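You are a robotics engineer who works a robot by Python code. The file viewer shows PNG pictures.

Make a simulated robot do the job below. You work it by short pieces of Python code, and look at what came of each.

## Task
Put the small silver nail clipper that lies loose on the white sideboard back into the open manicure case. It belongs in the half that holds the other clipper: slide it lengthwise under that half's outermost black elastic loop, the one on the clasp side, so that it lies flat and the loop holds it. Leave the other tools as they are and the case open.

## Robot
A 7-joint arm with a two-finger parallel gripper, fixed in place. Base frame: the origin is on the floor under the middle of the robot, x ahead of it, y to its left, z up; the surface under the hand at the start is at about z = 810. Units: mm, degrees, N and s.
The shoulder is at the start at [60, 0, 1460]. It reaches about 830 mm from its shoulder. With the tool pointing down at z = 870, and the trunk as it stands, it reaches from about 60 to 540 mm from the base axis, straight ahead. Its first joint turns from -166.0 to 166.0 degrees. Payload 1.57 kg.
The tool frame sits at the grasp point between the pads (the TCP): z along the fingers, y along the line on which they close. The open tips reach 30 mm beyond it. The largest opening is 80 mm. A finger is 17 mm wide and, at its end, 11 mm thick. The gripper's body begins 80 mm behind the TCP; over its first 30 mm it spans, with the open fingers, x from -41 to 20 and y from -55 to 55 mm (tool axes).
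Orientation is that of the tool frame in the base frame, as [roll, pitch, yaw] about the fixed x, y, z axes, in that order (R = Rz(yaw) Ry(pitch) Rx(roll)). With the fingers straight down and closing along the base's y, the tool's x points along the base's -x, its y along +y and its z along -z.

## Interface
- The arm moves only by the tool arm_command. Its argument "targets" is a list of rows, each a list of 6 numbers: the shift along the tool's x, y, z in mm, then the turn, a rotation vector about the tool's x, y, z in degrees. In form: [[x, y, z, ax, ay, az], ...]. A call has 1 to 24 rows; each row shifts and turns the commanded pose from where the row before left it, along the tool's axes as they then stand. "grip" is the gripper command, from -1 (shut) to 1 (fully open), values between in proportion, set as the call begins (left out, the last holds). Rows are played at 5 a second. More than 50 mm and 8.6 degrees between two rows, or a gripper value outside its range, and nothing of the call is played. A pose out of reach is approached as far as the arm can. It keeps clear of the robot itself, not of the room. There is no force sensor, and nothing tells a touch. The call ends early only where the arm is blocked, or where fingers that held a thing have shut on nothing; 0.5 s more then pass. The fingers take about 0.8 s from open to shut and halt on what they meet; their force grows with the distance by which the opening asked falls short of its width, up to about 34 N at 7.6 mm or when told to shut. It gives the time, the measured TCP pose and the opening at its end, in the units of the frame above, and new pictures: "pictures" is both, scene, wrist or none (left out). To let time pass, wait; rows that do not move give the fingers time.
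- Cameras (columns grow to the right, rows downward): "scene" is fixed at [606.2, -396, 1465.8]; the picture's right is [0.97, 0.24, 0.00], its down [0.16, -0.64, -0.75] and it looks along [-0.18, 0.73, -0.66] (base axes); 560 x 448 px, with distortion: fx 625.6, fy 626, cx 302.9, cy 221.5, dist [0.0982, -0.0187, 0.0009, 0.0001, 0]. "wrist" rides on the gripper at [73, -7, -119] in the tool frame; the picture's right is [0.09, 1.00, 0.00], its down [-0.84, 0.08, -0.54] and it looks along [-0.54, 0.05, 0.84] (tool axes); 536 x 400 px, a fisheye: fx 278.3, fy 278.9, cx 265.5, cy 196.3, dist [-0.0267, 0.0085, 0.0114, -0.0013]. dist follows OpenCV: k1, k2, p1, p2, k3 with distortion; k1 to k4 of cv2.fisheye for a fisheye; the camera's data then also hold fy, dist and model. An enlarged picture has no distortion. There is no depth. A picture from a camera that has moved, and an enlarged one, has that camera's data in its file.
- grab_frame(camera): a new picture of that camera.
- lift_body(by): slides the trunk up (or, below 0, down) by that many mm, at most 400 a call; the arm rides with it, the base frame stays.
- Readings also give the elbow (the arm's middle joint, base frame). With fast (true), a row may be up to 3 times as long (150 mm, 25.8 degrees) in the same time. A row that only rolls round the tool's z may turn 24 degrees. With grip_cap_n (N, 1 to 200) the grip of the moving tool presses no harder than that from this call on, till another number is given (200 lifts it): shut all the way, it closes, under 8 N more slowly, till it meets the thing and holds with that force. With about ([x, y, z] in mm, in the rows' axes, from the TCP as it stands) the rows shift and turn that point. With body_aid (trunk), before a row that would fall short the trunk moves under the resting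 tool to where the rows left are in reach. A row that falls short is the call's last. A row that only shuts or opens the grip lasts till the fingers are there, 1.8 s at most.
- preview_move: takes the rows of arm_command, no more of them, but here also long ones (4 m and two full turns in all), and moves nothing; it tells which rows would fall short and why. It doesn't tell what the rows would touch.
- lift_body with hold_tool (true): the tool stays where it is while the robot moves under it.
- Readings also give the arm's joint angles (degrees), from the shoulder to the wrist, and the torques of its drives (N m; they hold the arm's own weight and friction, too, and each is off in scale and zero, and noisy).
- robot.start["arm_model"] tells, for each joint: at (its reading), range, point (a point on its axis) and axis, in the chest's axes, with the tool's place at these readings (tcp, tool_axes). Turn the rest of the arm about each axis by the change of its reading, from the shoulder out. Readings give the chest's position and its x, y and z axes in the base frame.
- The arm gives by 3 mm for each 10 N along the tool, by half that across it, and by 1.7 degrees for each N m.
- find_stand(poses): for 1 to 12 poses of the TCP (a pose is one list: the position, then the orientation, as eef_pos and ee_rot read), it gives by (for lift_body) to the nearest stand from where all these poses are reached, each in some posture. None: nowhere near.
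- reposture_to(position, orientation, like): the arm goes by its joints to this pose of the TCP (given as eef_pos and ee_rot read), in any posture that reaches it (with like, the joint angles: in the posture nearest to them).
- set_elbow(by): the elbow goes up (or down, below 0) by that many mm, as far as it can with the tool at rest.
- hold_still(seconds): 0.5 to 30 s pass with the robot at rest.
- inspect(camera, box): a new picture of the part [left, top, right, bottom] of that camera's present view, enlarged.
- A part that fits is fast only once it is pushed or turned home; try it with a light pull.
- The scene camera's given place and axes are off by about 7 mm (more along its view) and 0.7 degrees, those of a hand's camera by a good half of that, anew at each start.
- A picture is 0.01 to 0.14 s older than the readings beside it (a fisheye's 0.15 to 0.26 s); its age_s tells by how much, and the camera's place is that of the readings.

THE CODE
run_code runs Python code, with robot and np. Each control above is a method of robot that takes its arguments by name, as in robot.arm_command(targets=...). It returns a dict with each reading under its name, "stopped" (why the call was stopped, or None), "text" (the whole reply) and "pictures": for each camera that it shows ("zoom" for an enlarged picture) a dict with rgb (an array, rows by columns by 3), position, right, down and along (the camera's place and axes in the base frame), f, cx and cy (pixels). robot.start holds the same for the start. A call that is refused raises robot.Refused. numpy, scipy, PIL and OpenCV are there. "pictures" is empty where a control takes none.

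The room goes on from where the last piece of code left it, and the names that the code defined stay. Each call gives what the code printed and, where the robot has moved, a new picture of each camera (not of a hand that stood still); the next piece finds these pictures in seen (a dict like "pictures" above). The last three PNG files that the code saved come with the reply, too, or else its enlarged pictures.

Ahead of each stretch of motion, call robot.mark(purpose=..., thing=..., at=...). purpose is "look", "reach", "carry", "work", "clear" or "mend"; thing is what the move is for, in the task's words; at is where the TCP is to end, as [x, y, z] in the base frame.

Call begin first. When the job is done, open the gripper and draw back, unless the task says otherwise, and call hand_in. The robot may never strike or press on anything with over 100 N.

Request:
begin()

```text
The code runs in /workdir/runs/start0.
time: 0.0
eef_pos: [495.0, -13.4, 1071.6]
ee_rot: [-180.0, 0.1, -179.9]
finger_gap: 80.2
joint angles: [14.9, 24.9, -17.6, 90.6, 8.0, -114.2, 4.4]
joint torques: [-0.36, 7.35, 0.36, 3.03, 0.02, -0.07, 0.16]
elbow: [208.0, -30.7, 1202.1]
trunk travel left (down, up): [-835.0, 155.0]
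chest position: [-0.6, -1.2, 1460.0]
chest axes: [[1.0, -0.0002, 0.0], [0.0002, 1.0, 0.0], [0.0, 0.0, 1.0]]
at 0 s; pictures: scene, wrist
```

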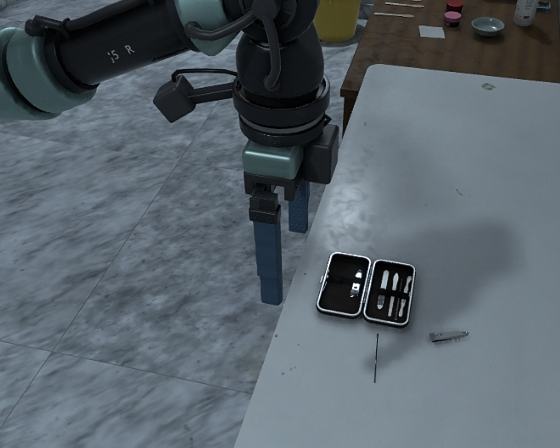

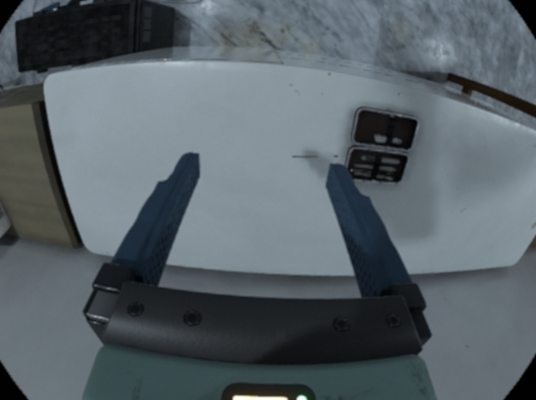

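```python
from PIL import Image
import cv2
print({k:v for k,v in robot.start.items() if k not in('pictures','text')})
for c,p in robot.start['pictures'].items(): print(c,{k:v for k,v in p.items() if k!='rgb'})
z1=robot.inspect(camera='scene',box=[305,240,430,340])
z2=robot.inspect(camera='scene',box=[410,305,490,369])
z3=robot.inspect(camera='wrist',box=[325,95,445,195])
for z in (z1,z2,z3):
    print(z['text']); print({k:(v if k!='rgb' else v.shape) for k,v in z['pictures']['zoom'].items()})
```

```text
{'stopped': None, 'time': 0.0, 'eef_pos': [495.0, -13.4, 1071.6], 'ee_rot': [-180.0, 0.1, -179.9], 'finger_gap': 80.2, 'joint angles': [14.9, 24.9, -17.6, 90.6, 8.0, -114.2, 4.4], 'joint torques': [-0.36, 7.35, 0.36, 3.03, 0.02, -0.07, 0.16], 'elbow': [208.0, -30.7, 1202.1], 'trunk travel left (down, up)': [-835.0, 155.0], 'chest position': [-0.6, -1.2, 1460.0], 'chest axes': [[1.0, -0.0002, 0.0], [0.0002, 1.0, 0.0], [0.0, 0.0, 1.0]], 'arm_model': {'at': [14.94, 24.9, -17.56, 90.55, 8.0, -114.21, 4.39], 'range': [[-164.0, 164.0], [-66.0, 124.0], [-147.0, 147.0], [2.0, 147.0], [-164.0, 164.0], [-115.0, 115.0], [-172.0, 172.0]], 'point': [[60.0, 0.0, 90.0], [60.0, 0.0, 0.0], [96.6, -9.8, -81.6], [209.7, -30.5, -260.0], [309.5, -27.1, -247.9], [495.0, -12.9, -164.3], [495.0, -12.9, -234.3]], 'axis': [[0.0, 0.0, -1.0], [-0.2579, -0.9662, 0.0], [0.4068, -0.1086, -0.9071], [0.0186, -0.9917, 0.127], [0.9094, 0.0696, 0.4101], [0.0763, -0.9971, 0.0001], [0.0, -0.0001, -1.0]], 'slides': [False, False, False, False, False, False, False], 'tcp': [495.0, -12.9, -389.3], 'tool_axes': [[-1.0, 0.0002, 0.0], [0.0002, 1.0, -0.0001], [0.0, -0.0001, -1.0]]}}
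scene {'position': array([ 606.2, -396. , 1465.8]), 'right': array([0.9703, 0.242 , 0.    ]), 'down': array([ 0.1605, -0.6437, -0.7482]), 'along': array([-0.181 ,  0.726 , -0.6634]), 'f': 625.6, 'cx': 302.9, 'cy': 221.5, 'fy': 626.0, 'dist': array([ 0.0982, -0.0187,  0.0009,  0.0001,  0.    ]), 'model': 'radial', 'age_s': 0.045}
wrist {'position': array([ 421.9,  -20.1, 1190.2]), 'right': array([-9.160e-02,  9.958e-01, -6.000e-04]), 'down': array([0.8374, 0.0774, 0.541 ]), 'along': array([ 0.5388,  0.0491, -0.841 ]), 'f': 278.3, 'cx': 265.5, 'cy': 196.3, 'fy': 278.9, 'dist': array([-0.0267,  0.0085,  0.0114, -0.0013]), 'model': 'fisheye', 'age_s': 0.229}
4.47 times; it has an f, cx and cy of its own
{'position': array([ 606.2, -396. , 1465.8]), 'right': array([0.9703, 0.242 , 0.    ]), 'down': array([ 0.1605, -0.6437, -0.7482]), 'along': array([-0.181 ,  0.726 , -0.6634]), 'f': 2797.1, 'cx': -7.9, 'cy': -82.2, 'age_s': 0.045, 'rgb': (445, 560, 3)}
7.00 times; it has an f, cx and cy of its own
{'position': array([ 606.2, -396. , 1465.8]), 'right': array([0.9703, 0.242 , 0.    ]), 'down': array([ 0.1605, -0.6437, -0.7482]), 'along': array([-0.181 ,  0.726 , -0.6634]), 'f': 4381.7, 'cx': -740.4, 'cy': -578.2, 'age_s': 0.045, 'rgb': (445, 560, 3)}
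3.26 times; it has an f, cx and cy of its own
{'position': array([ 421.9,  -20.1, 1190.2]), 'right': array([-9.160e-02,  9.958e-01, -6.000e-04]), 'down': array([0.8374, 0.0774, 0.541 ]), 'along': array([ 0.5388,  0.0491, -0.841 ]), 'f': 906.7, 'cx': -197.2, 'cy': 476.3, 'age_s': 0.229, 'rgb': (536, 536, 3)}
at 0 s; pictures: 002_zoom.png, 003_zoom.png, 004_zoom.png
```

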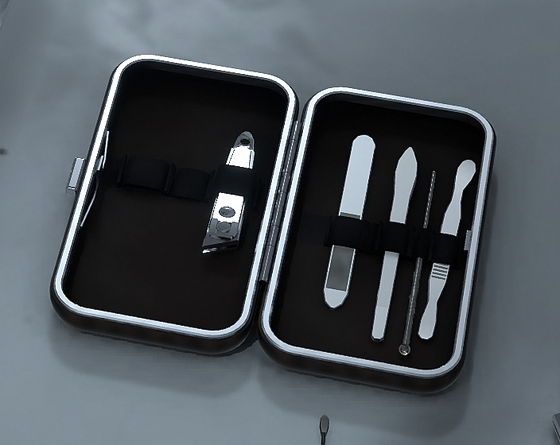

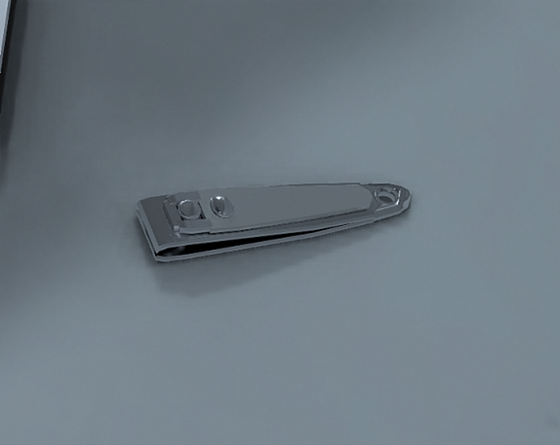

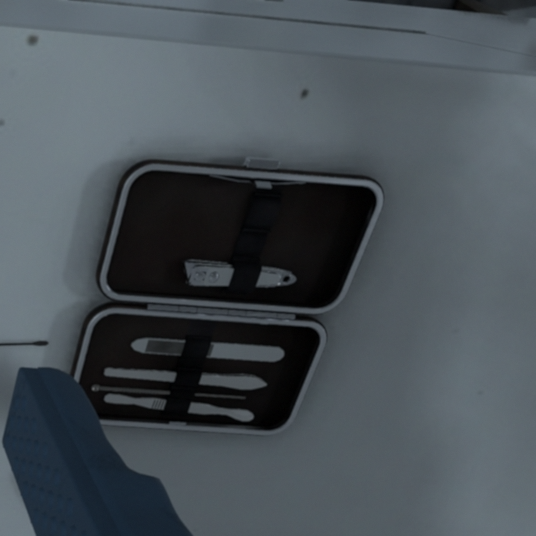

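```python
def enh(rgb,g=0.45,s=2,gain=1.0):
    a=np.clip(rgb.astype(float)*gain/255,0,1)**g*255
    im=Image.fromarray(a.astype(np.uint8))
    return im.resize((int(im.width*s),int(im.height*s)),Image.BICUBIC)
def zoom(cam,box,n=1):
    ps=[robot.inspect(camera=cam,box=box)['pictures']['zoom'] for i in range(n)]
    p=dict(ps[0]); p['rgb']=np.mean([q['rgb'].astype(float) for q in ps],0)
    return p
def ray(p,u,v):
    fy=p.get('fy',p['f'])
    K=np.array([[p['f'],0,p['cx']],[0,fy,p['cy']],[0,0,1]])
    pt=np.array([[[u,v]]],float)
    if p.get('model')=='fisheye': x,y=cv2.fisheye.undistortPoints(pt,K,np.array(p['dist']))[0,0]
    elif p.get('model')=='radial': x,y=cv2.undistortPoints(pt,K,np.array(p['dist']))[0,0]
    else: x,y=(u-p['cx'])/p['f'],(v-p['cy'])/fy
    d=x*p['right']+y*p['down']+p['along']
    return np.array(p['position'],float),d/np.linalg.norm(d)
def onz(p,u,v,z):
    o,d=ray(p,u,v); return o+d*(z-o[2])/d[2]
def proj(p,X):
    X=np.atleast_2d(X)-p['position']
    c=np.stack([X@p['right'],X@p['down'],X@p['along']],1)
    fy=p.get('fy',p['f'])
    K=np.array([[p['f'],0,p['cx']],[0,fy,p['cy']],[0,0,1]])
    if p.get('model')=='fisheye': return cv2.fisheye.projectPoints(c[None],np.zeros(3),np.zeros(3),K,np.array(p['dist']))[0][0]
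    return cv2.projectPoints(c,np.zeros(3),np.zeros(3),K,np.array(p['dist']) if p.get('model')=='radial' else None)[0][:,0]
def tri(rs):
    A=np.zeros((3,3));b=np.zeros(3)
    for o,d in rs:
        M=np.eye(3)-np.outer(d,d);A+=M;b+=M@o
    X=np.linalg.solve(A,b)
    return X,[float(np.linalg.norm(np.cross(X-o,d))) for o,d in rs]
np.set_printoptions(precision=2,suppress=True)
S1=z1['pictures']['zoom'];S2=z2['pictures']['zoom'];W0=z3['pictures']['zoom']
A=zoom('scene',[312,248,392,322],6)
print(A['rgb'].shape)
enh(A['rgb'],0.5,2,3).save('a.png')
B=zoom('wrist',[348,100,424,156],6)
enh(B['rgb'],0.6,2,3).save('b.png')
```

```text
(445, 560, 3)
at 0 s; pictures: a.png, b.png
```

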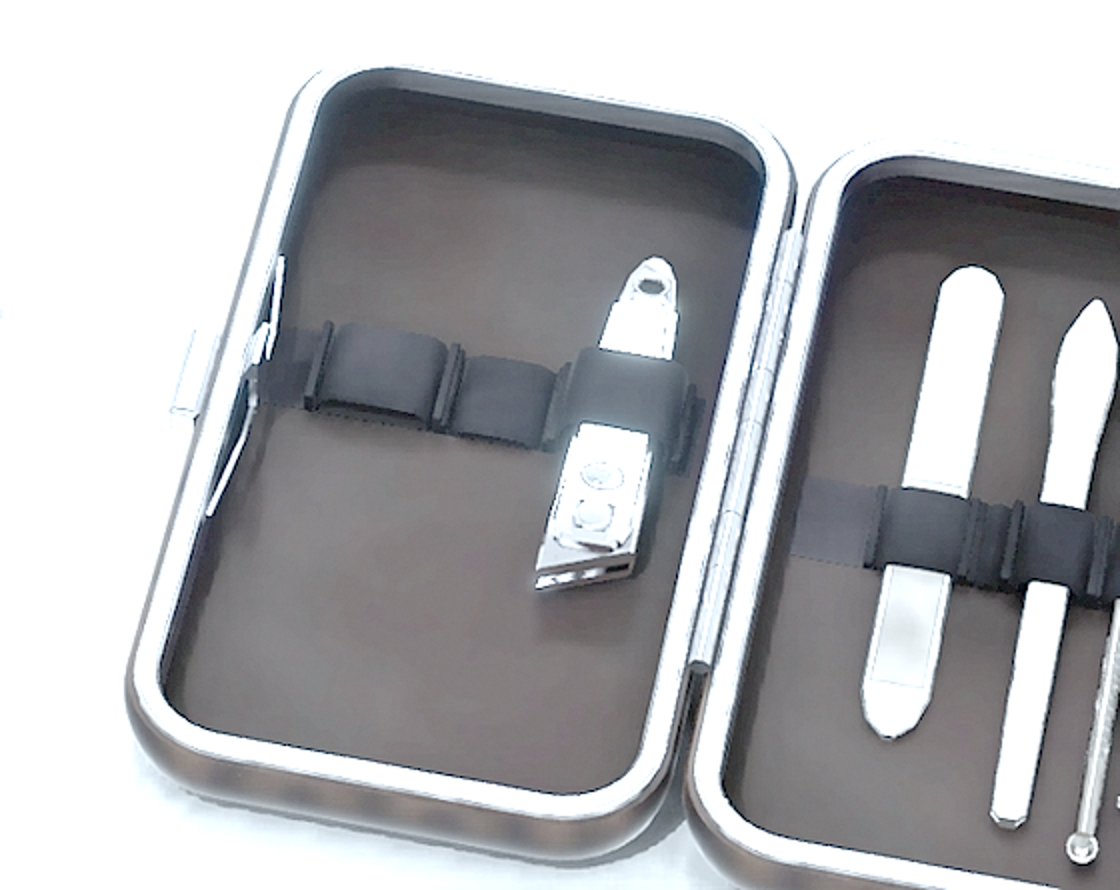

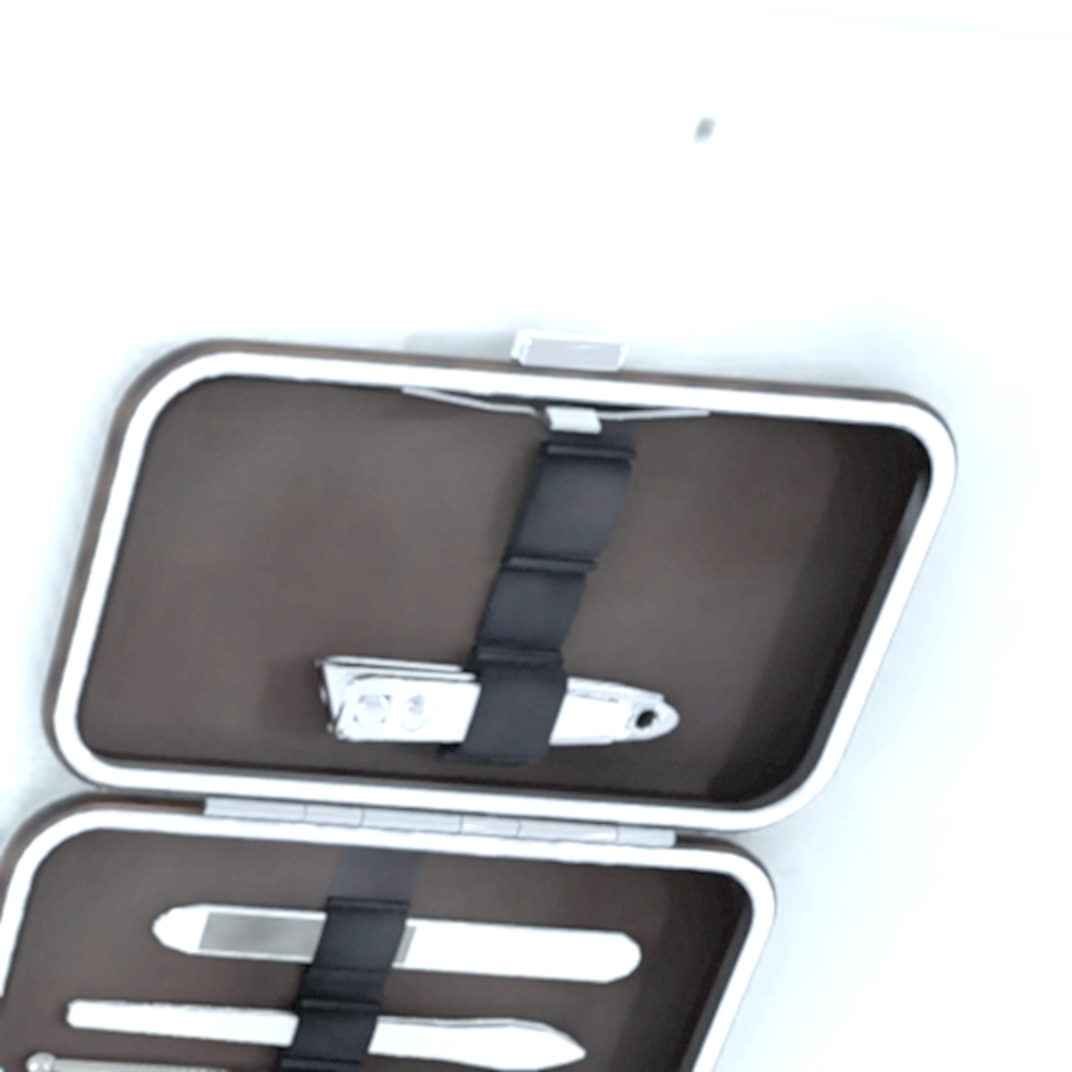

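```python
pairs={'hole':((651,287),(646,718)),'pin':((594,515),(372,711)),'dimple':((602,475),(415,710)),'sp1':((282,257),(708,413)),'sp2':((210,515),(404,390)),
'h1':((793,230),(674,838)),'h2':((700,665),(206,806)),'f1':((973,266),(641,957)),'f2':((888,738),(154,927)),'k':((1100,298),(585,1052)),'k2':((1008,825),(67,1014))}
def r2(p,uv,s=2): return ray(p,(uv[0]+.5)/s-.5,(uv[1]+.5)/s-.5)
for k,(a,b) in pairs.items():
    print(k,*tri([r2(A,a),r2(B,b)]))
print('ear',tri([ray(S1,324,416),ray(W0,47,343)]))
print('spot',tri([ray(S1,2,151),ray(W0,304,93)]))
for k,uv in {'tail':(411,196),'hole':(386,196),'pin':(189,208),'h1':(139,203),'h2':(158,247)}.items():
    print(k,onz(S2,*uv,812),onz(S2,*uv,820))
C=zoom('scene',[424,320,474,352],6)
enh(C['rgb'],1,2,1.7).save('a.png')
D=zoom('scene',[320,265,365,295],8)
enh(D['rgb'],0.7,2,6).save('b.png')
```

```text
hole [534.58 183.5  854.91] [7.363930912075486, 7.363930912075428]
pin [535.15 147.02 858.22] [6.3200365977236554, 6.320036597723726]
dimple [534.79 152.48 858.24] [6.6734070635995995, 6.673407063599711]
sp1 [495.67 169.55 865.49] [6.422170429083143, 6.422170429083141]
sp2 [496.19 134.84 862.65] [5.09448146363694, 5.094481463636748]
h1 [548.67 191.84 858.1 ] [8.061672794542737, 8.061672794542766]
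h2 [549.7  131.56 855.53] [6.043759617557562, 6.043759617557608]
f1 [568.53 199.8  848.96] [8.210118896052615, 8.210118896052812]
f2 [570.08 133.91 846.54] [6.199489091940219, 6.199489091940119]
k [582.98 198.09 848.71] [8.511702982548503, 8.51170298254841]
k2 [584.16 126.64 844.83] [6.1312953495717615, 6.131295349571874]
ear (array([573.88,  99.52, 842.5 ]), [5.241694244064712, 5.241694244064759])
spot (array([466.79, 157.31, 863.59]), [5.358978466076806, 5.358978466076783])
tail [690.29 159.4  812.  ] [689.26 152.6  820.  ]
hole [685.74 158.26 812.  ] [684.77 151.48 820.  ]
pin [650.14 146.48 812.  ] [649.6  139.84 820.  ]
h1 [640.95 145.4  812.  ] [640.53 138.77 820.  ]
h2 [645.36 135.94 812.  ] [644.88 129.43 820.  ]
at 0 s; pictures: a.png, b.png
```

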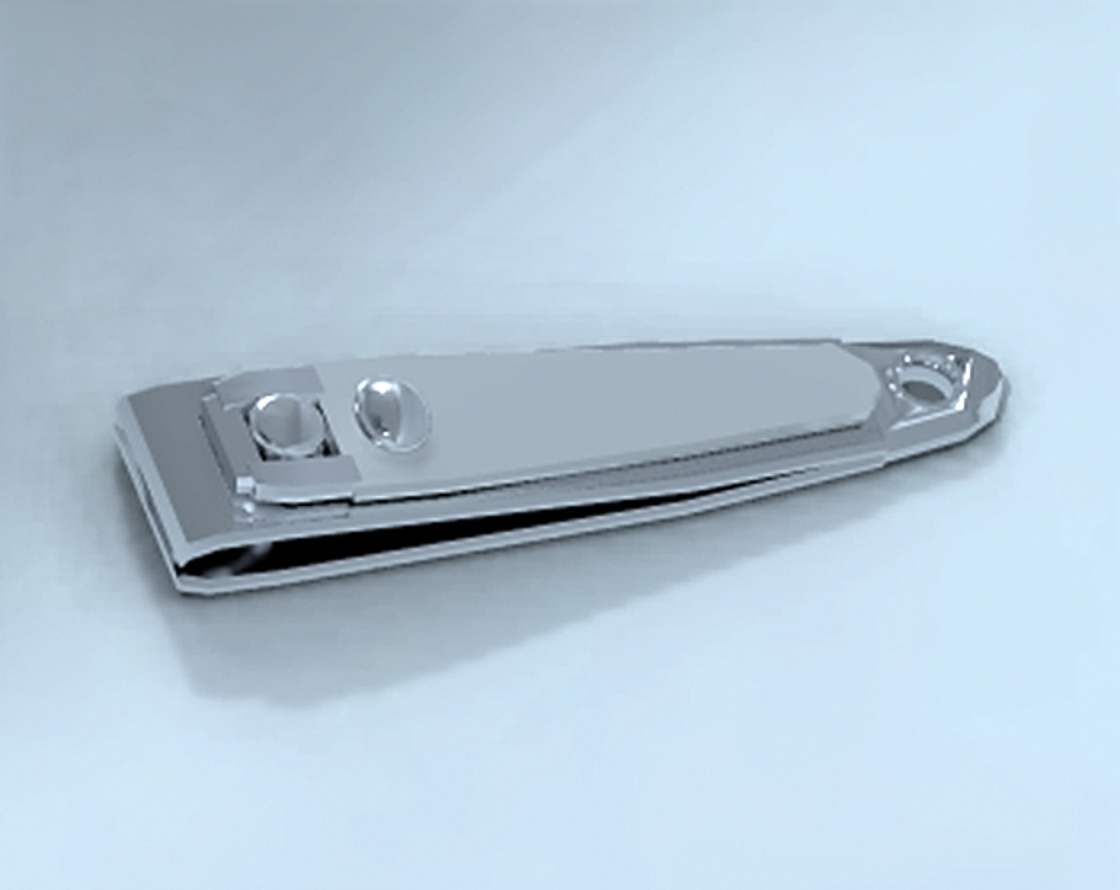

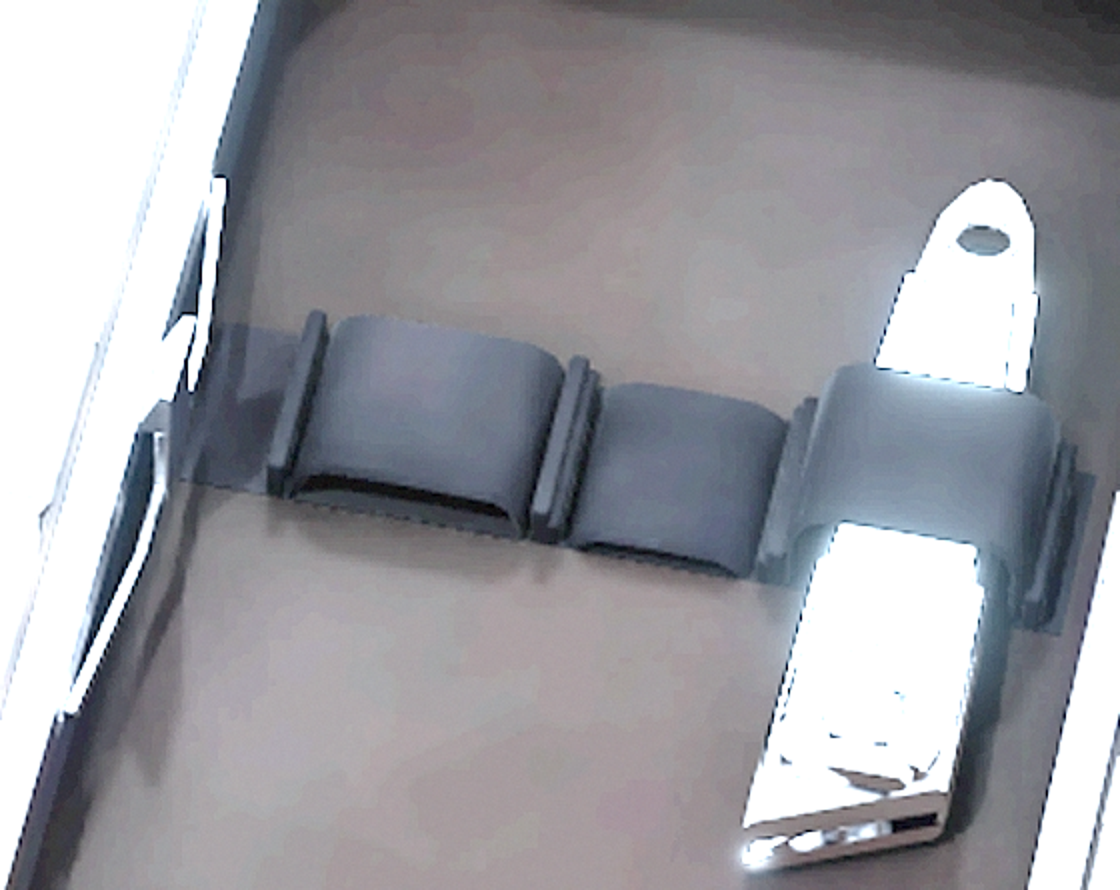

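```python
def o2(p,uv,z,s=2): return onz(p,(uv[0]+.5)/s-.5,(uv[1]+.5)/s-.5,z)
for k,uv in {'loopL':(293,500),'loopR':(524,538),'strap near L':(185,482),'strap far L':(222,322),'strap far':(300,331),'strapR':(1060,635),'strapRfar':(1096,475)}.items(): print(k,o2(D,uv,813))
for k,uv in {'innerL1':(165,660),'innerL2':(318,125),'near1':(260,745),'near2':(560,793),'far1':(400,78),'far2':(700,125),'R1':(640,745),'R2':(762,200)}.items(): print(k,o2(A,uv,822))
F1=zoom('scene',[240,255,305,310],2);enh(F1['rgb'],0.8,2,1.6).save('a.png')
F2=zoom('scene',[270,190,335,245],2);enh(F2['rgb'],0.8,2,1.6).save('b.png')
F3=zoom('wrist',[130,110,400,300],2);enh(F3['rgb'],0.8,2,1.6).save('c.png')
```

```text
loopL [499.05 202.74 813.  ]
loopR [512.37 203.04 813.  ]
strap near L [492.79 202.61 813.  ]
strap far L [492.19 215.37 813.  ]
strap far [496.69 215.76 813.  ]
strapR [543.16 203.08 813.  ]
strapRfar [543.03 215.7  813.  ]
innerL1 [491.87 153.52 822.  ]
innerL2 [490.84 240.61 822.  ]
near1 [504.85 143.99 822.  ]
near2 [538.38 145.27 822.  ]
far1 [498.81 250.9  822.  ]
far2 [535.49 251.75 822.  ]
R1 [545.71 154.18 822.  ]
R2 [544.83 241.05 822.  ]
at 0 s; pictures: a.png, b.png, c.png
```

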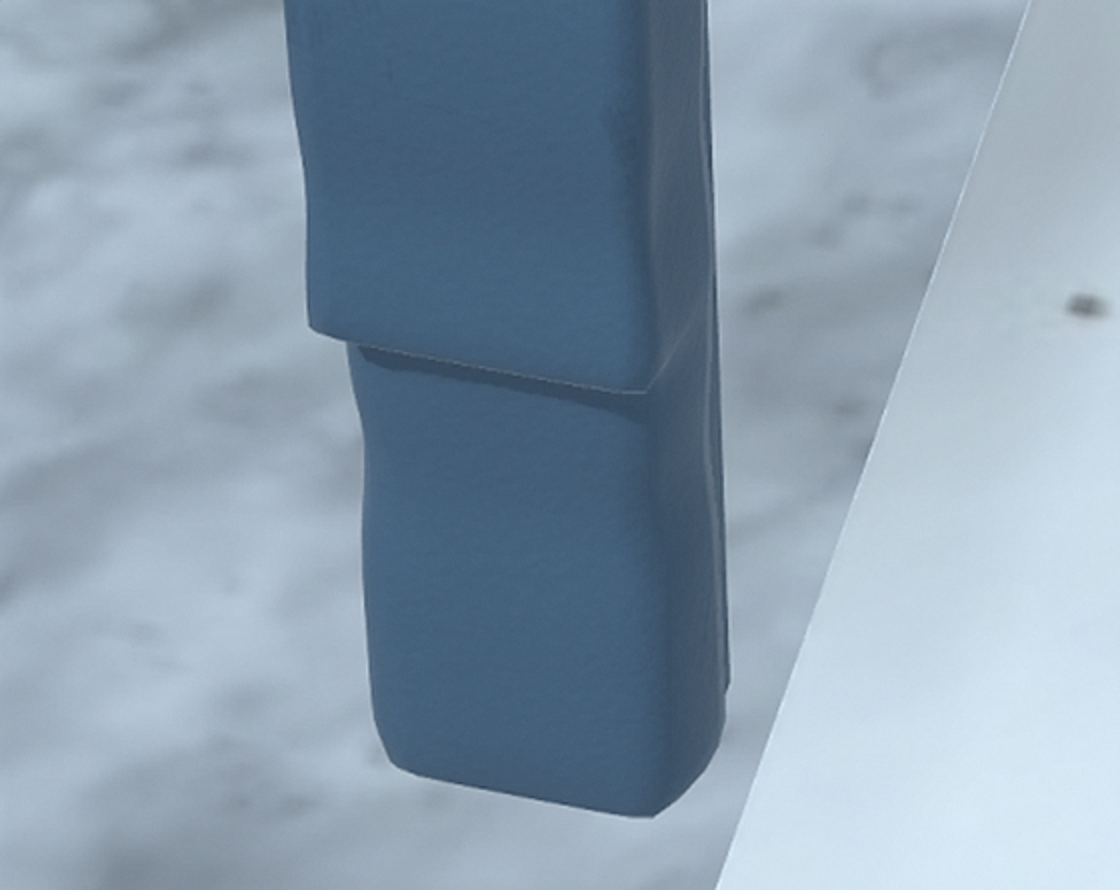

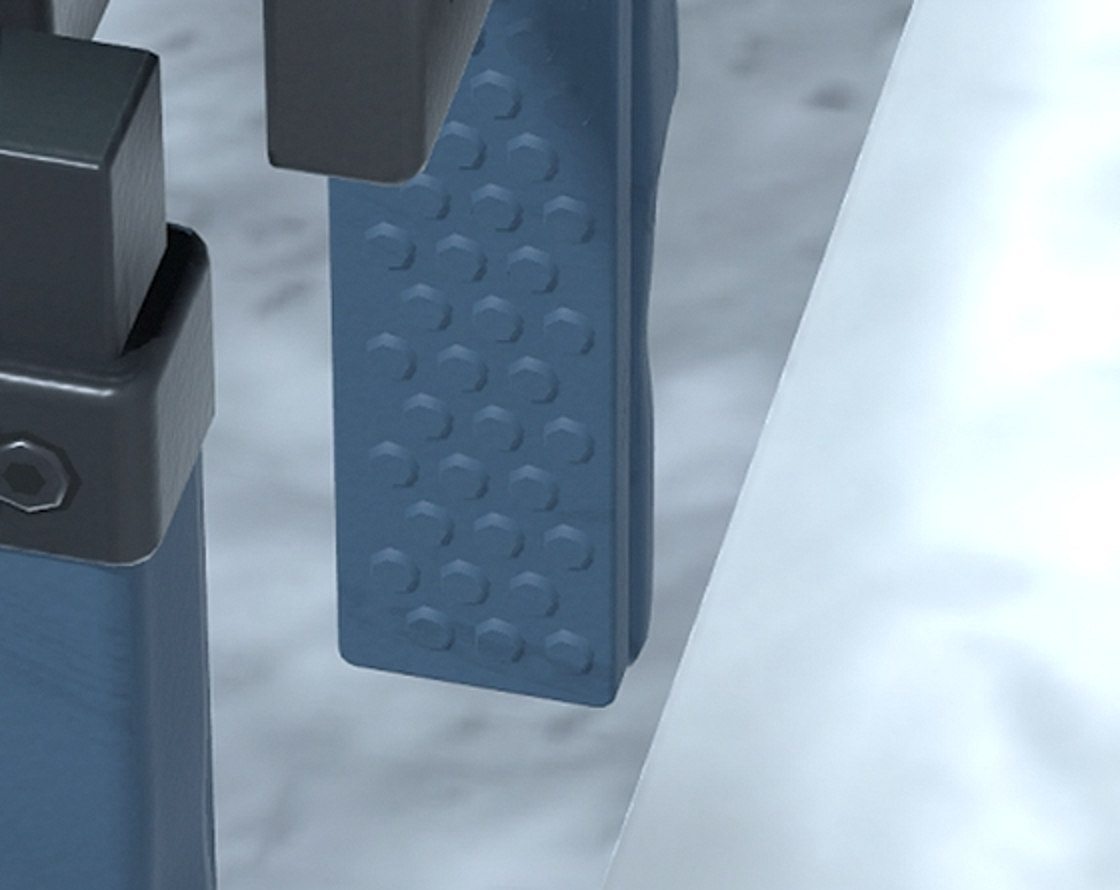

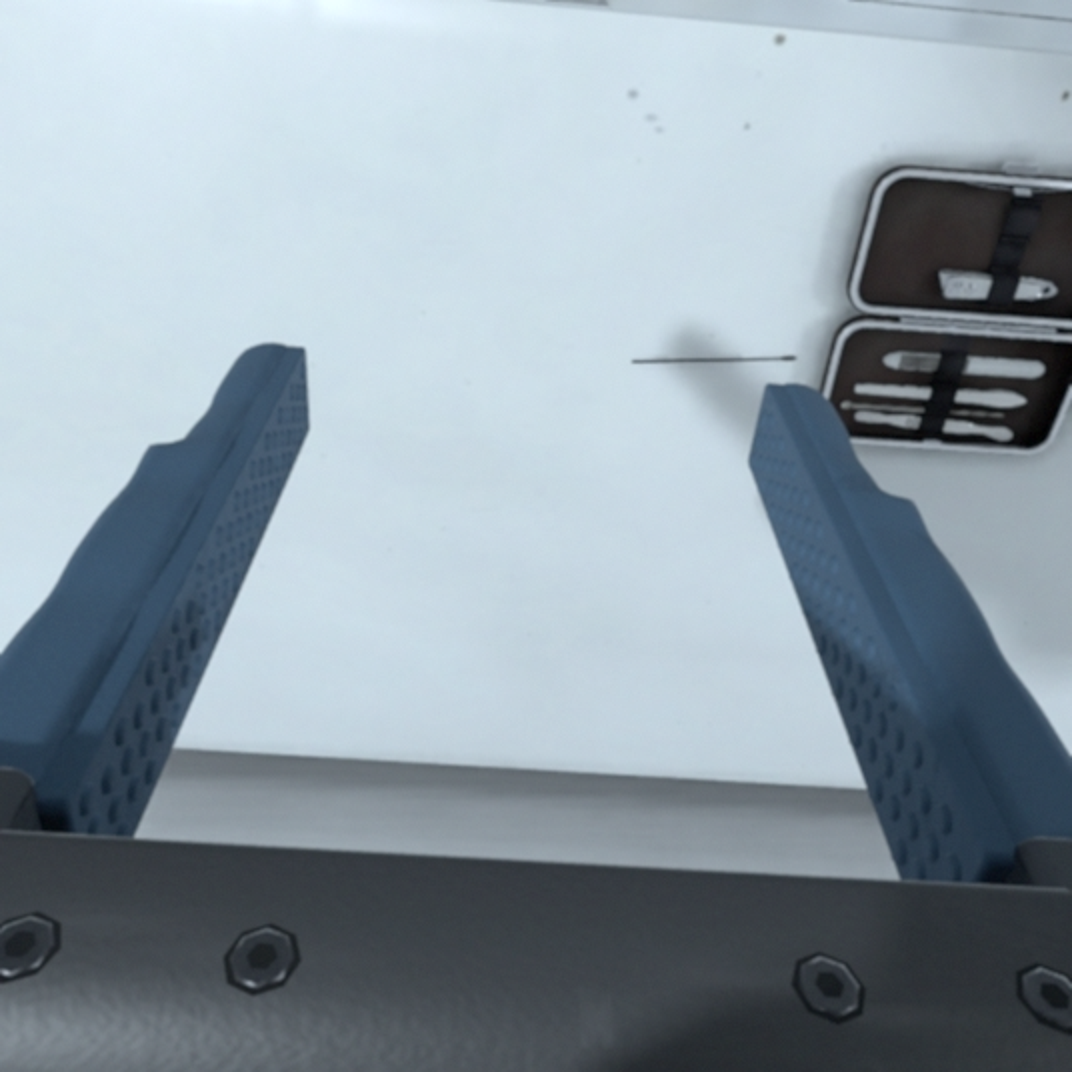

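```python
from scipy.spatial.transform import Rotation as Rot, Slerp
from scipy.optimize import least_squares
R0=np.diag([-1.,1,-1])
def Rtool(yaw,tilt=0):
    # heading yaw = direction of tool -x; tilt>0 dips the tool's -x (the clipper's tail) down
    return Rot.from_euler('z',yaw,degrees=True).as_matrix()@Rot.from_euler('y',tilt,degrees=True).as_matrix()@R0
def eul(R): return Rot.from_matrix(R).as_euler('xyz',degrees=True)
def Rof(r): return Rot.from_euler('xyz',r['ee_rot'],degrees=True).as_matrix()
poses=[[645,142,840,*eul(Rtool(22))],[645,142,900,*eul(Rtool(22))],[508,155,846,*eul(Rtool(95,5))],[508,155,920,*eul(Rtool(95,5))],[505,175,844,*eul(Rtool(90,0))]]
print(robot.find_stand(poses=[[float(x) for x in p] for p in poses])['text'])
am=robot.start['arm_model']
def fk(q):
    R=np.eye(3);t=np.zeros(3)
    for i in range(7):
        Ri=Rot.from_rotvec(np.array(am['axis'][i])*np.radians(q[i]-am['at'][i])).as_matrix();p=np.array(am['point'][i])
        t=t+R@(p-Ri@p);R=R@Ri
    return R@np.array(am['tcp'])+t,R@np.array(am['tool_axes']).T
lo,hi=np.array(am['range']).T
def ik(p,R,cz,q0=am['at']):
    f=lambda q:np.r_[fk(q)[0]+[-.6,-1.2,cz]-p,300*Rot.from_matrix(fk(q)[1]@R.T).as_rotvec(),0.003*(q-np.array(q0))]
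    s=least_squares(f,q0,bounds=(lo,hi));return s.x,np.linalg.norm(s.fun[:6])
for cz in (1360,1320,1280,1240):
    print(cz)
    for p in poses: print('  ',*ik(np.array(p[:3]),Rot.from_euler('xyz',p[3:],degrees=True).as_matrix(),cz))
P0=np.array(robot.start['eef_pos']);Rs=Rof(robot.start)
for sx in (8.5,-8.5):
  for sy in (40.1,-40.1):
    X=P0+Rs@np.array([sx,sy,30]); print(sx,sy,proj(F2,X)*2+.5,proj(F1,X)*2+.5,proj(F3,X)*2+.5)
```

```text
by: None
1360
   [-11.94  57.4  -16.16  11.52  14.41 -62.71  -6.55] 57.08741097886842
   [-12.91  62.45  -7.74  11.51   7.09 -69.99  -7.47] 36.28914464625542
   [ -2.63  35.11 -37.08  54.58  15.94 -86.54 -62.41] 0.0003584790495690754
   [   1.95   35.51  -39.27   69.86   17.4  -100.63  -60.76] 0.00020021771332044526
   [ -3.89  34.36 -34.39  54.73  18.68 -84.47 -58.5 ] 0.00036953960528888694
1320
   [-12.64  60.72 -10.15  11.52   9.21 -67.57  -7.21] 42.71126562026342
   [-13.43  65.99  -2.99  11.52   2.78 -74.76  -7.95] 24.991681253164284
   [  0.33  34.8  -38.58  63.79  16.46 -94.54 -61.54] 0.00024739731239258847
   [   3.09   37.26  -39.6    75.5    19.05 -107.18  -59.68] 0.00017005144577674023
   [ -1.13  33.93 -35.75  63.96  19.05 -92.44 -57.17] 0.00025453012105281235
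1280
   [-12.69  64.26  -9.88  11.52   9.12 -72.33  -7.26] 30.38210036934139
   [-13.07  69.68  -6.45  11.52   6.1  -79.37  -7.62] 15.771324798455641
   [   2.16   35.71  -39.35   70.8    17.61 -101.65  -60.61] 0.00019435329362971096
   [   3.59   39.82  -39.45   79.8    21.2  -113.21  -58.39] 0.00015438877862835237
   [  0.51  34.72 -36.36  70.99  20.02 -99.55 -55.87] 0.00019747096645201154
1240
   [-13.19  67.83  -5.26  11.52   4.94 -77.08  -7.73] 20.121041137551874
   [-13.08  73.4   -6.48  11.52   6.22 -83.87  -7.62] 8.641029154698536
   [   3.2    37.59  -39.61   76.23   19.34 -108.12  -59.5 ] 0.00016698587319445143
   [  10.93   48.47  -52.54   82.91   35.66 -115.    -49.57] 0.00022509842842480157
   [   1.39   36.47  -36.45   76.43   21.56 -106.03  -54.45] 0.000166438904726989
8.5 40.1 [[336.52 943.93]] [[ 822.41 -107.73]] [[778.28 364.98]]
8.5 -40.1 [[ -41.99 1938.84]] [[442.74 890.23]] [[302.8  325.02]]
-8.5 40.1 [[611.04 991.02]] [[1097.77  -60.5 ]] [[756.97 451.48]]
-8.5 -40.1 [[ 259.55 1996.5 ]] [[745.21 948.08]] [[306.97 415.7 ]]
at 0 s; pictures: scene, wrist
```

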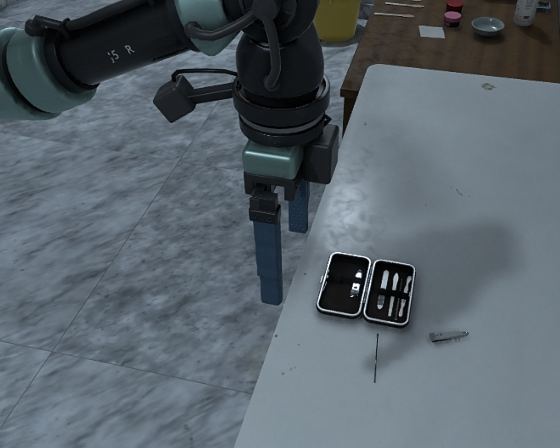

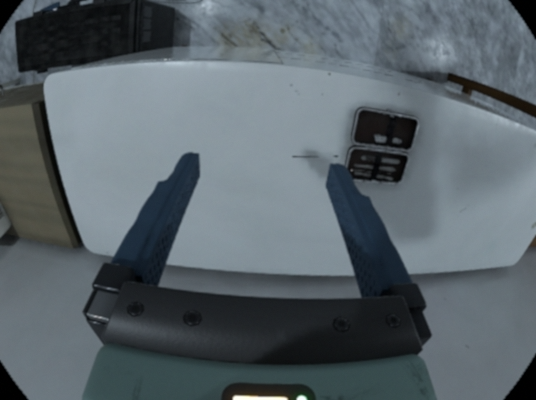

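```python
def camR(p): 
    M=np.stack([p['right'],p['down'],p['along']],1);U,_,Vt=np.linalg.svd(M);return U@Vt
w=robot.start['pictures']['wrist']
Rs=np.array(am['tool_axes']).T
Rs=Rof(robot.start)
MR=Rs.T@camR(w);Mt=Rs.T@(w['position']-P0);print(MR,Mt)
SC=robot.start['pictures']['scene'];SR=camR(SC);St=SC['position'].copy()
def ncoord(p,uv,s=2):
    o,d=r2(p,uv,s);c=np.linalg.solve(np.stack([p['right'],p['down'],p['along']],1),d);return c/np.linalg.norm(c)
views={}
def addview(k,p,gap):
    R=camR(p)@MR.T; views[k]=(R,p['position']-R@Mt,gap)
addview(0,w,80.2)
obs=[] # (cam, view, name, dir, sigma_rad)
def add(cam,view,name,p,uv,s=2,sig=None):
    obs.append((cam,view,name,ncoord(p,uv,s),sig or (0.0003 if cam=='s' else 0.0008)))
for k,(a,b) in pairs.items(): add('s',0,k,A,a);add('w',0,k,B,b)
add('s',0,'ear',S1,(324,416),1);add('w',0,'ear',W0,(47,343),1)
add('s',0,'spot',F1,(1085,305));add('w',0,'spot',B,(704,129))
# finger corners: name F{sx}{sy}
add('s',0,'F++',F2,(339,664));add('s',0,'F-+',F2,(613,711))
for n,uv in {'F++':(767,384),'F+-':(304,348),'F-+':(749,462),'F--':(309,428)}.items(): add('w',0,n,F3,uv,sig=0.002)
zprior={'spot':(0,0.1),'ear':(1,1)}
def rv(v): return Rot.from_rotvec(v).as_matrix()
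def solve(verbose=True,sp=0.25,sr=0.07):
    global sol
    names=sorted({o[2] for o in obs if o[2][0]!='F'}); vs=sorted(views)
    def unpack(x):
        d={'SR':SR@rv(x[0:3]/1000),'St':St+x[3:6],'MR':MR@rv(x[6:9]/1000),'Mt':Mt+x[9:12],'zt':810+x[12],'fw':8.5+x[13],'fz':30+x[14],'fg':x[15]}
        d['V']={v:(views[v][0]@rv(x[16+6*i:19+6*i]/1000),views[v][1]+x[19+6*i:22+6*i],views[v][2]) for i,v in enumerate(vs)}
        b=16+6*len(vs); d['X']={n:x[b+3*i:b+3*i+3] for i,n in enumerate(names)};return d
    def res(x):
        d=unpack(x);r=[]
        for cam,v,n,c,sg in obs:
            R,t,g=d['V'][v]
            if n[0]=='F': X=t+R@np.array([d['fw']*(1 if n[1]=='+' else -1),(g/2+d['fg'])*(1 if n[2]=='+' else -1),d['fz']])
            elif n[0]=='T': X=t+R@d['X'][n]
            else: X=d['X'][n]
            e=d['SR'].T@(X-d['St']) if cam=='s' else (R@d['MR']).T@(X-t-R@d['Mt'])
            r+=list((e/np.linalg.norm(e)-c)/sg)
        r+=list(x[0:3]/12)+list(x[3:6]/8)+list(x[6:9]/7)+list(x[9:12]/4)+[x[12]/5,x[13]/.5,x[14]/.5,x[15]/.5]
        for i in range(len(vs)): r+=list(x[16+6*i:19+6*i]/(sr*17.45))+list(x[19+6*i:22+6*i]/sp)
        for n,(h,s) in zprior.items():
            if n in d['X']: r.append((d['X'][n][2]-d['zt']-h)/s)
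        return np.array(r)
    x0=np.r_[np.zeros(16+6*len(vs)),np.concatenate([[-20,0,25] if n[0]=='T' else [550,150,815] for n in names])]
    s=least_squares(res,x0,method='lm'); s=least_squares(res,s.x,loss='soft_l1',f_scale=2)
    sol=unpack(s.x);sd=np.sqrt(np.diag(np.linalg.pinv(s.jac.T@s.jac)))
    if verbose:
        print('cost',s.cost,'\npar',s.x[:16],'\nsd ',sd[:16]);b=16+6*len(vs)
        for i,v in enumerate(vs): print('view',v,s.x[16+6*i:22+6*i])
        for i,n in enumerate(names): print(n,sol['X'][n],sd[b+3*i:b+3*i+3])
        print([(o[0],o[1],o[2],round(float(np.linalg.norm(s.fun[3*i:3*i+3])),1)) for i,o in enumerate(obs) if np.linalg.norm(s.fun[3*i:3*i+3])>2])
def fix(p,view=None):
    q=dict(p)
    if np.linalg.norm(p['position']-St)<1: R,t=sol['SR'],sol['St']
    else:
        if view is None: Rt=camR(p)@MR.T;tt=p['position']-Rt@Mt
        else: Rt,tt,_=sol['V'][view]
        R=Rt@sol['MR'];t=tt+Rt@sol['Mt']
    q.update(position=t,right=R[:,0],down=R[:,1],along=R[:,2]);return q
solve()
for k,uv,h in [('tail',(1003,372),2),('hole',(925,378),2),('pin',(287,422),8),('hb',(183,592),0),('ht',(172,548),5),('ht2',(118,402),5)]: print(k,o2(fix(C),uv,sol['zt']+h))
```

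```text
[[ 0.09 -0.84 -0.54]
 [ 1.    0.08  0.05]
 [ 0.   -0.54  0.84]] [  72.9    -6.57 -118.73]
cost 7.477936563829095 
par [-17.84   1.    -7.07  -2.23   5.31 -13.25   3.52   1.79   3.86   4.47
  -0.06  -3.94  -0.2   -0.3    0.01   0.35] 
sd  [6.   5.5  5.55 3.36 4.61 5.35 5.76 5.86 3.73 1.32 1.07 1.79 3.82 0.14
 0.5  0.44]
view 0 [-0.1   0.11  0.03  0.   -0.    0.01]
dimple [538.37 169.3  819.35] [1.66 2.75 3.81]
ear [578.79 107.94 810.94] [1.85 2.19 3.75]
f1 [573.35 216.94 813.43] [2.04 3.43 4.27]
f2 [574.97 145.45 813.17] [1.88 2.55 3.86]
h1 [552.79 210.66 820.33] [1.85 3.29 4.09]
h2 [553.89 144.57 820.06] [1.7  2.47 3.68]
hole [538.06 203.6  814.29] [1.77 3.23 4.13]
k [588.24 213.5  815.48] [2.14 3.39 4.24]
k2 [589.4  136.48 813.57] [1.97 2.48 3.85]
pin [538.71 163.12 819.71] [1.65 2.67 3.76]
sp1 [496.61 194.12 817.96] [1.57 3.1  3.99]
sp2 [497.28 154.31 817.62] [1.48 2.57 3.71]
spot [464.67 184.84 809.79] [1.57 2.93 3.82]
[]
tail [689.47 137.97 811.8 ]
hole [685.26 136.45 811.8 ]
pin [650.45 119.6  817.8 ]
hb [646.55 112.84 809.8 ]
ht [645.34 111.76 814.8 ]
ht2 [641.43 121.04 814.8 ]
at 0 s; pictures: none, as the robot has not moved
```

```python
for tl in (-6,-8,-10,-12):
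    R=Rtool(25,tl);p=np.array([649,120,812.])-30*R[:,2]
    R2=Rtool(95,tl+4);p2=np.array([512,130,818.])-30*R2[:,2]
    ps=[(p,R),(p-40*R[:,2],R),(p2,R2),(p2+[0,0,35],R2)]
    print(tl,robot.find_stand(poses=[[float(x) for x in (*a,*eul(b))] for a,b in ps])['text'])
    for cz in (1270,1240):
        for a,b in ps: print('  ',cz,*ik(a,b,cz))
```

```text
-6 by: None
   1270 [-10.45  64.6   -5.21  11.52   6.32 -69.53 -13.9 ] 6.8132006941198995
   1270 [ -6.56  59.49 -16.32  29.97  15.1  -82.57 -10.44] 0.0012462331367744256
   1270 [   8.46   33.21  -36.66   76.25   21.5  -102.37  -66.48] 0.00018600770886498475
   1270 [   8.99   35.08  -36.65   80.56   23.15 -107.85  -64.95] 0.00016861593853839685
   1240 [ -8.53  64.15 -14.84  18.59  14.71 -76.31 -11.98] 0.0038426274352280085
   1240 [ -5.4   58.72 -16.9   37.46  15.41 -88.97  -9.34] 0.0007885252874645938
   1240 [   8.95   34.77  -36.67   80.     22.89 -107.1   -65.18] 0.00017062927454375193
   1240 [   9.12   37.15  -36.37   83.51   24.87 -112.26  -63.51] 0.00015894374164538024
-8 by: -400.0
   1270 [ -9.49  64.42 -12.19  11.58  13.27 -67.93 -13.6 ] 0.43551530468488203
   1270 [ -4.74  54.91 -17.31  38.76  15.43 -84.45  -9.55] 0.0007308826554913615
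   1270 [   9.1    32.64  -35.7    76.66   22.68 -101.91  -67.55] 0.0001900544533517605
   1270 [   9.59   34.5   -35.66   80.97   24.3  -107.37  -65.87] 0.0001722098673266784
   1240 [ -6.19  57.69 -16.44  31.36  15.3  -80.15 -10.47] 0.0011351675622460699
   1240 [ -3.9   55.03 -17.57  44.45  15.68 -90.03  -8.69] 0.0005489477311465416
   1240 [   9.55   34.2   -35.69   80.42   24.04 -106.62  -66.12] 0.0001743239701638938
   1240 [   9.68   36.56  -35.36   83.93   26.   -111.77  -64.31] 0.0001620170269680051
-10 by: -300.0
   1270 [ -6.27  55.7  -16.28  28.99  15.42 -73.95 -11.24] 0.0013319667465013004
   1270 [ -3.25  51.38 -18.01  45.25  15.6  -85.19  -9.01] 0.0005244151927056355
   1270 [   9.69   32.11  -34.71   76.98   23.89 -101.46  -68.64] 0.00019472010405377908
   1270 [  10.15   33.94  -34.65   81.3    25.48 -106.9   -66.82] 0.00017625237987932584
   1240 [ -4.66  53.87 -17.27  38.57  15.57 -81.29  -9.78] 0.0007391778781282789
   1240 [ -2.59  51.93 -18.1   50.13  15.84 -90.42  -8.24] 0.00041892139948312843
   1240 [  10.11   33.64  -34.68   80.74   25.23 -106.14  -67.09] 0.00017843544265600824
   1240 [  10.21   35.98  -34.33   84.26   27.16 -111.27  -65.14] 0.0001654913671618719
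-12 by: -400.0
   1270 [ -4.63  51.66 -17.26  36.54  15.66 -75.18 -10.51] 0.0008229478604933206
   1270 [ -1.92  48.36 -18.57  50.58  15.69 -85.33  -8.67] 0.0004067726771328341
   1270 [  10.24   31.6   -33.7    77.2    25.13 -101.01  -69.75] 0.00019998374487964878
   1270 [  10.66   33.4   -33.61   81.54   26.68 -106.43  -67.78] 0.00018073541247189855
   1240 [ -3.37  50.8  -17.88  44.14  15.73 -81.6   -9.34] 0.00055475115287352
   1240 [ -1.39  49.15 -18.55  55.01  15.95 -90.38  -7.95] 0.00033482242997257797
   1240 [  10.63   33.1   -33.65   80.98   26.44 -105.68  -68.07] 0.00018305672366128917
   1240 [  10.71   35.42  -33.28   84.52   28.34 -110.79  -65.99] 0.00016932975909469465
at 0 s; pictures: scene, wrist
```

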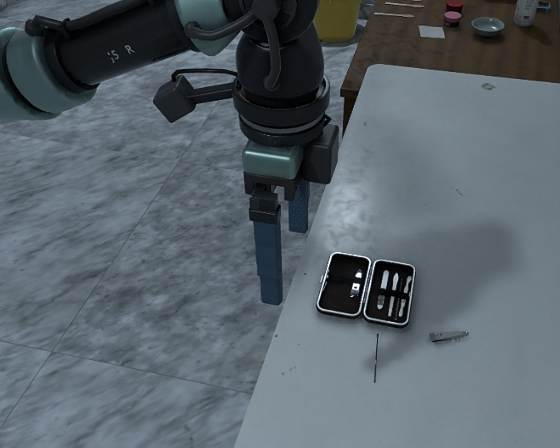

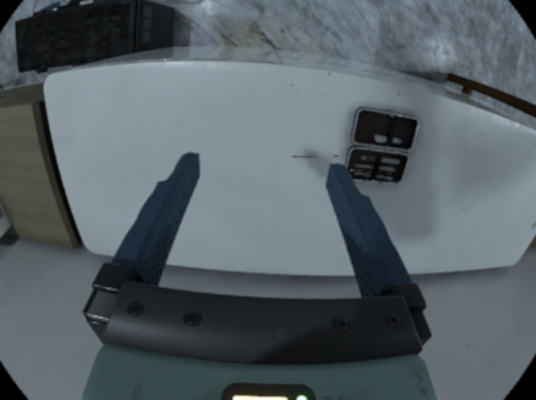

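```python
cmd={'p':P0.copy(),'R':Rof(robot.start)}
def rows_for(ways):
    rows=[];p,R=cmd['p'],cmd['R']
    for q,Q in ways:
        rows.append([float(x) for x in (*(R.T@(np.array(q)-p)),*Rot.from_matrix(R.T@Q).as_rotvec(degrees=True))]);p,R=np.array(q,float),Q
    return rows
def line(p1,R1,n,p0=None,R0_=None,ease=True):
    p0=cmd['p'] if p0 is None else np.array(p0,float);R0_=cmd['R'] if R0_ is None else R0_
    sl=Slerp([0,1],Rot.from_matrix([R0_,R1]));out=[]
    for i in range(1,n+1):
        s=i/n
        if ease: s=0.5*s+0.5*(3*s*s-2*s**3)
        out.append((p0+(np.array(p1)-p0)*s,sl(min(s,1)).as_matrix()))
    return out
def play(ways,**kw):
    global last
    last=robot.arm_command(targets=rows_for(ways),**kw)
    cmd['p'],cmd['R']=np.array(ways[-1][0],float),ways[-1][1]
    print(last['text']);print('cmd',cmd['p'],eul(cmd['R']),'stopped',last['stopped']);return last
G=lambda mm: mm/40-1
robot.mark(purpose='reach',thing='small silver nail clipper',at=[645,118,842])
play(line([555,45,1071.6],Rtool(14,-6),5),grip=G(36))
last=robot.lift_body(by=-180);print(last['text']);cmd['p'][2]-=180
```

```text
time: 1.4
eef_pos: [552.4, 46.9, 1071.0]
ee_rot: [179.8, 5.9, -166.3]
finger_gap: 35.4
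joint angles: [8.5, 32.3, -20.3, 79.1, 11.6, -103.6, -1.1]
joint torques: [-0.41, 7.96, 0.85, 2.96, 0.08, 0.08, 0.2]
elbow: [245.5, -13.8, 1220.3]
joints allow a turn about the tool's z of: [190.0, -200.0]
trunk travel left (down, up): [-835.0, 155.0]
chest position: [-0.6, -1.1, 1460.0]
chest axes: [[1.0, 0.0, 0.0], [0.0, 1.0, -0.0001], [0.0, 0.0001, 1.0]]
cmd [ 555.    45.  1071.6] [-180.    6. -166.] stopped None
time: 4.2
eef_pos: [554.2, 46.8, 891.2]
ee_rot: [179.7, 6.0, -166.3]
finger_gap: 35.4
joint angles: [8.8, 32.4, -20.5, 79.2, 11.8, -103.5, -1.0]
joint torques: [-0.12, 7.78, 0.66, 2.81, -0.01, 0.08, 0.16]
elbow: [242.6, -17.0, 1044.2]
trunk travel left (down, up): [-655.0, 335.0]
chest position: [-0.8, 0.2, 1281.0]
chest axes: [[1.0, 0.0, 0.0001], [0.0, 1.0, 0.0], [-0.0001, 0.0, 1.0]]
at 4 s; pictures: scene, wrist
```

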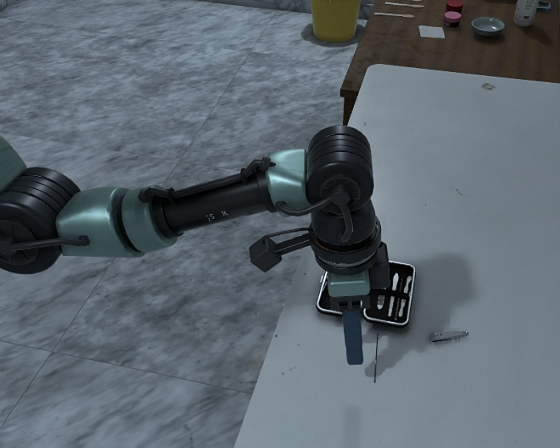

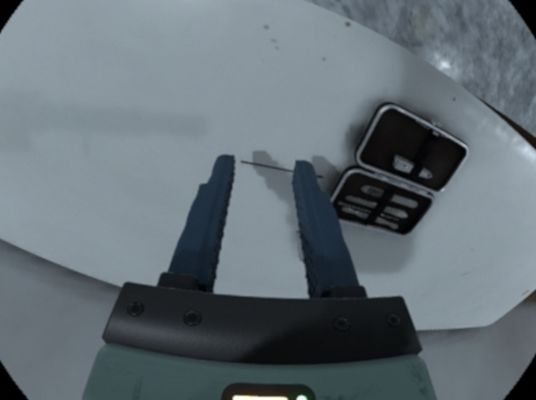

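```python
W1a=zoom('wrist',[355,98,472,196],4);enh(W1a['rgb'],0.6,2,2).save('a.png')
W1b=zoom('wrist',[232,135,440,240],3);enh(W1b['rgb'],0.8,2,1.6).save('b.png')
S1f=zoom('scene',[330,325,400,388],2);enh(S1f['rgb'],0.8,2,1.6).save('c.png')
addview(1,W1a,35.4);print(views[1][1],eul(views[1][0]), fk(last['joint angles'])[0]+last['chest position'])
```

```text
[552.59  45.91 891.1 ] [ 179.83    6.09 -166.21] [553.04  46.77 891.62]
at 4 s; pictures: a.png, b.png, c.png
```

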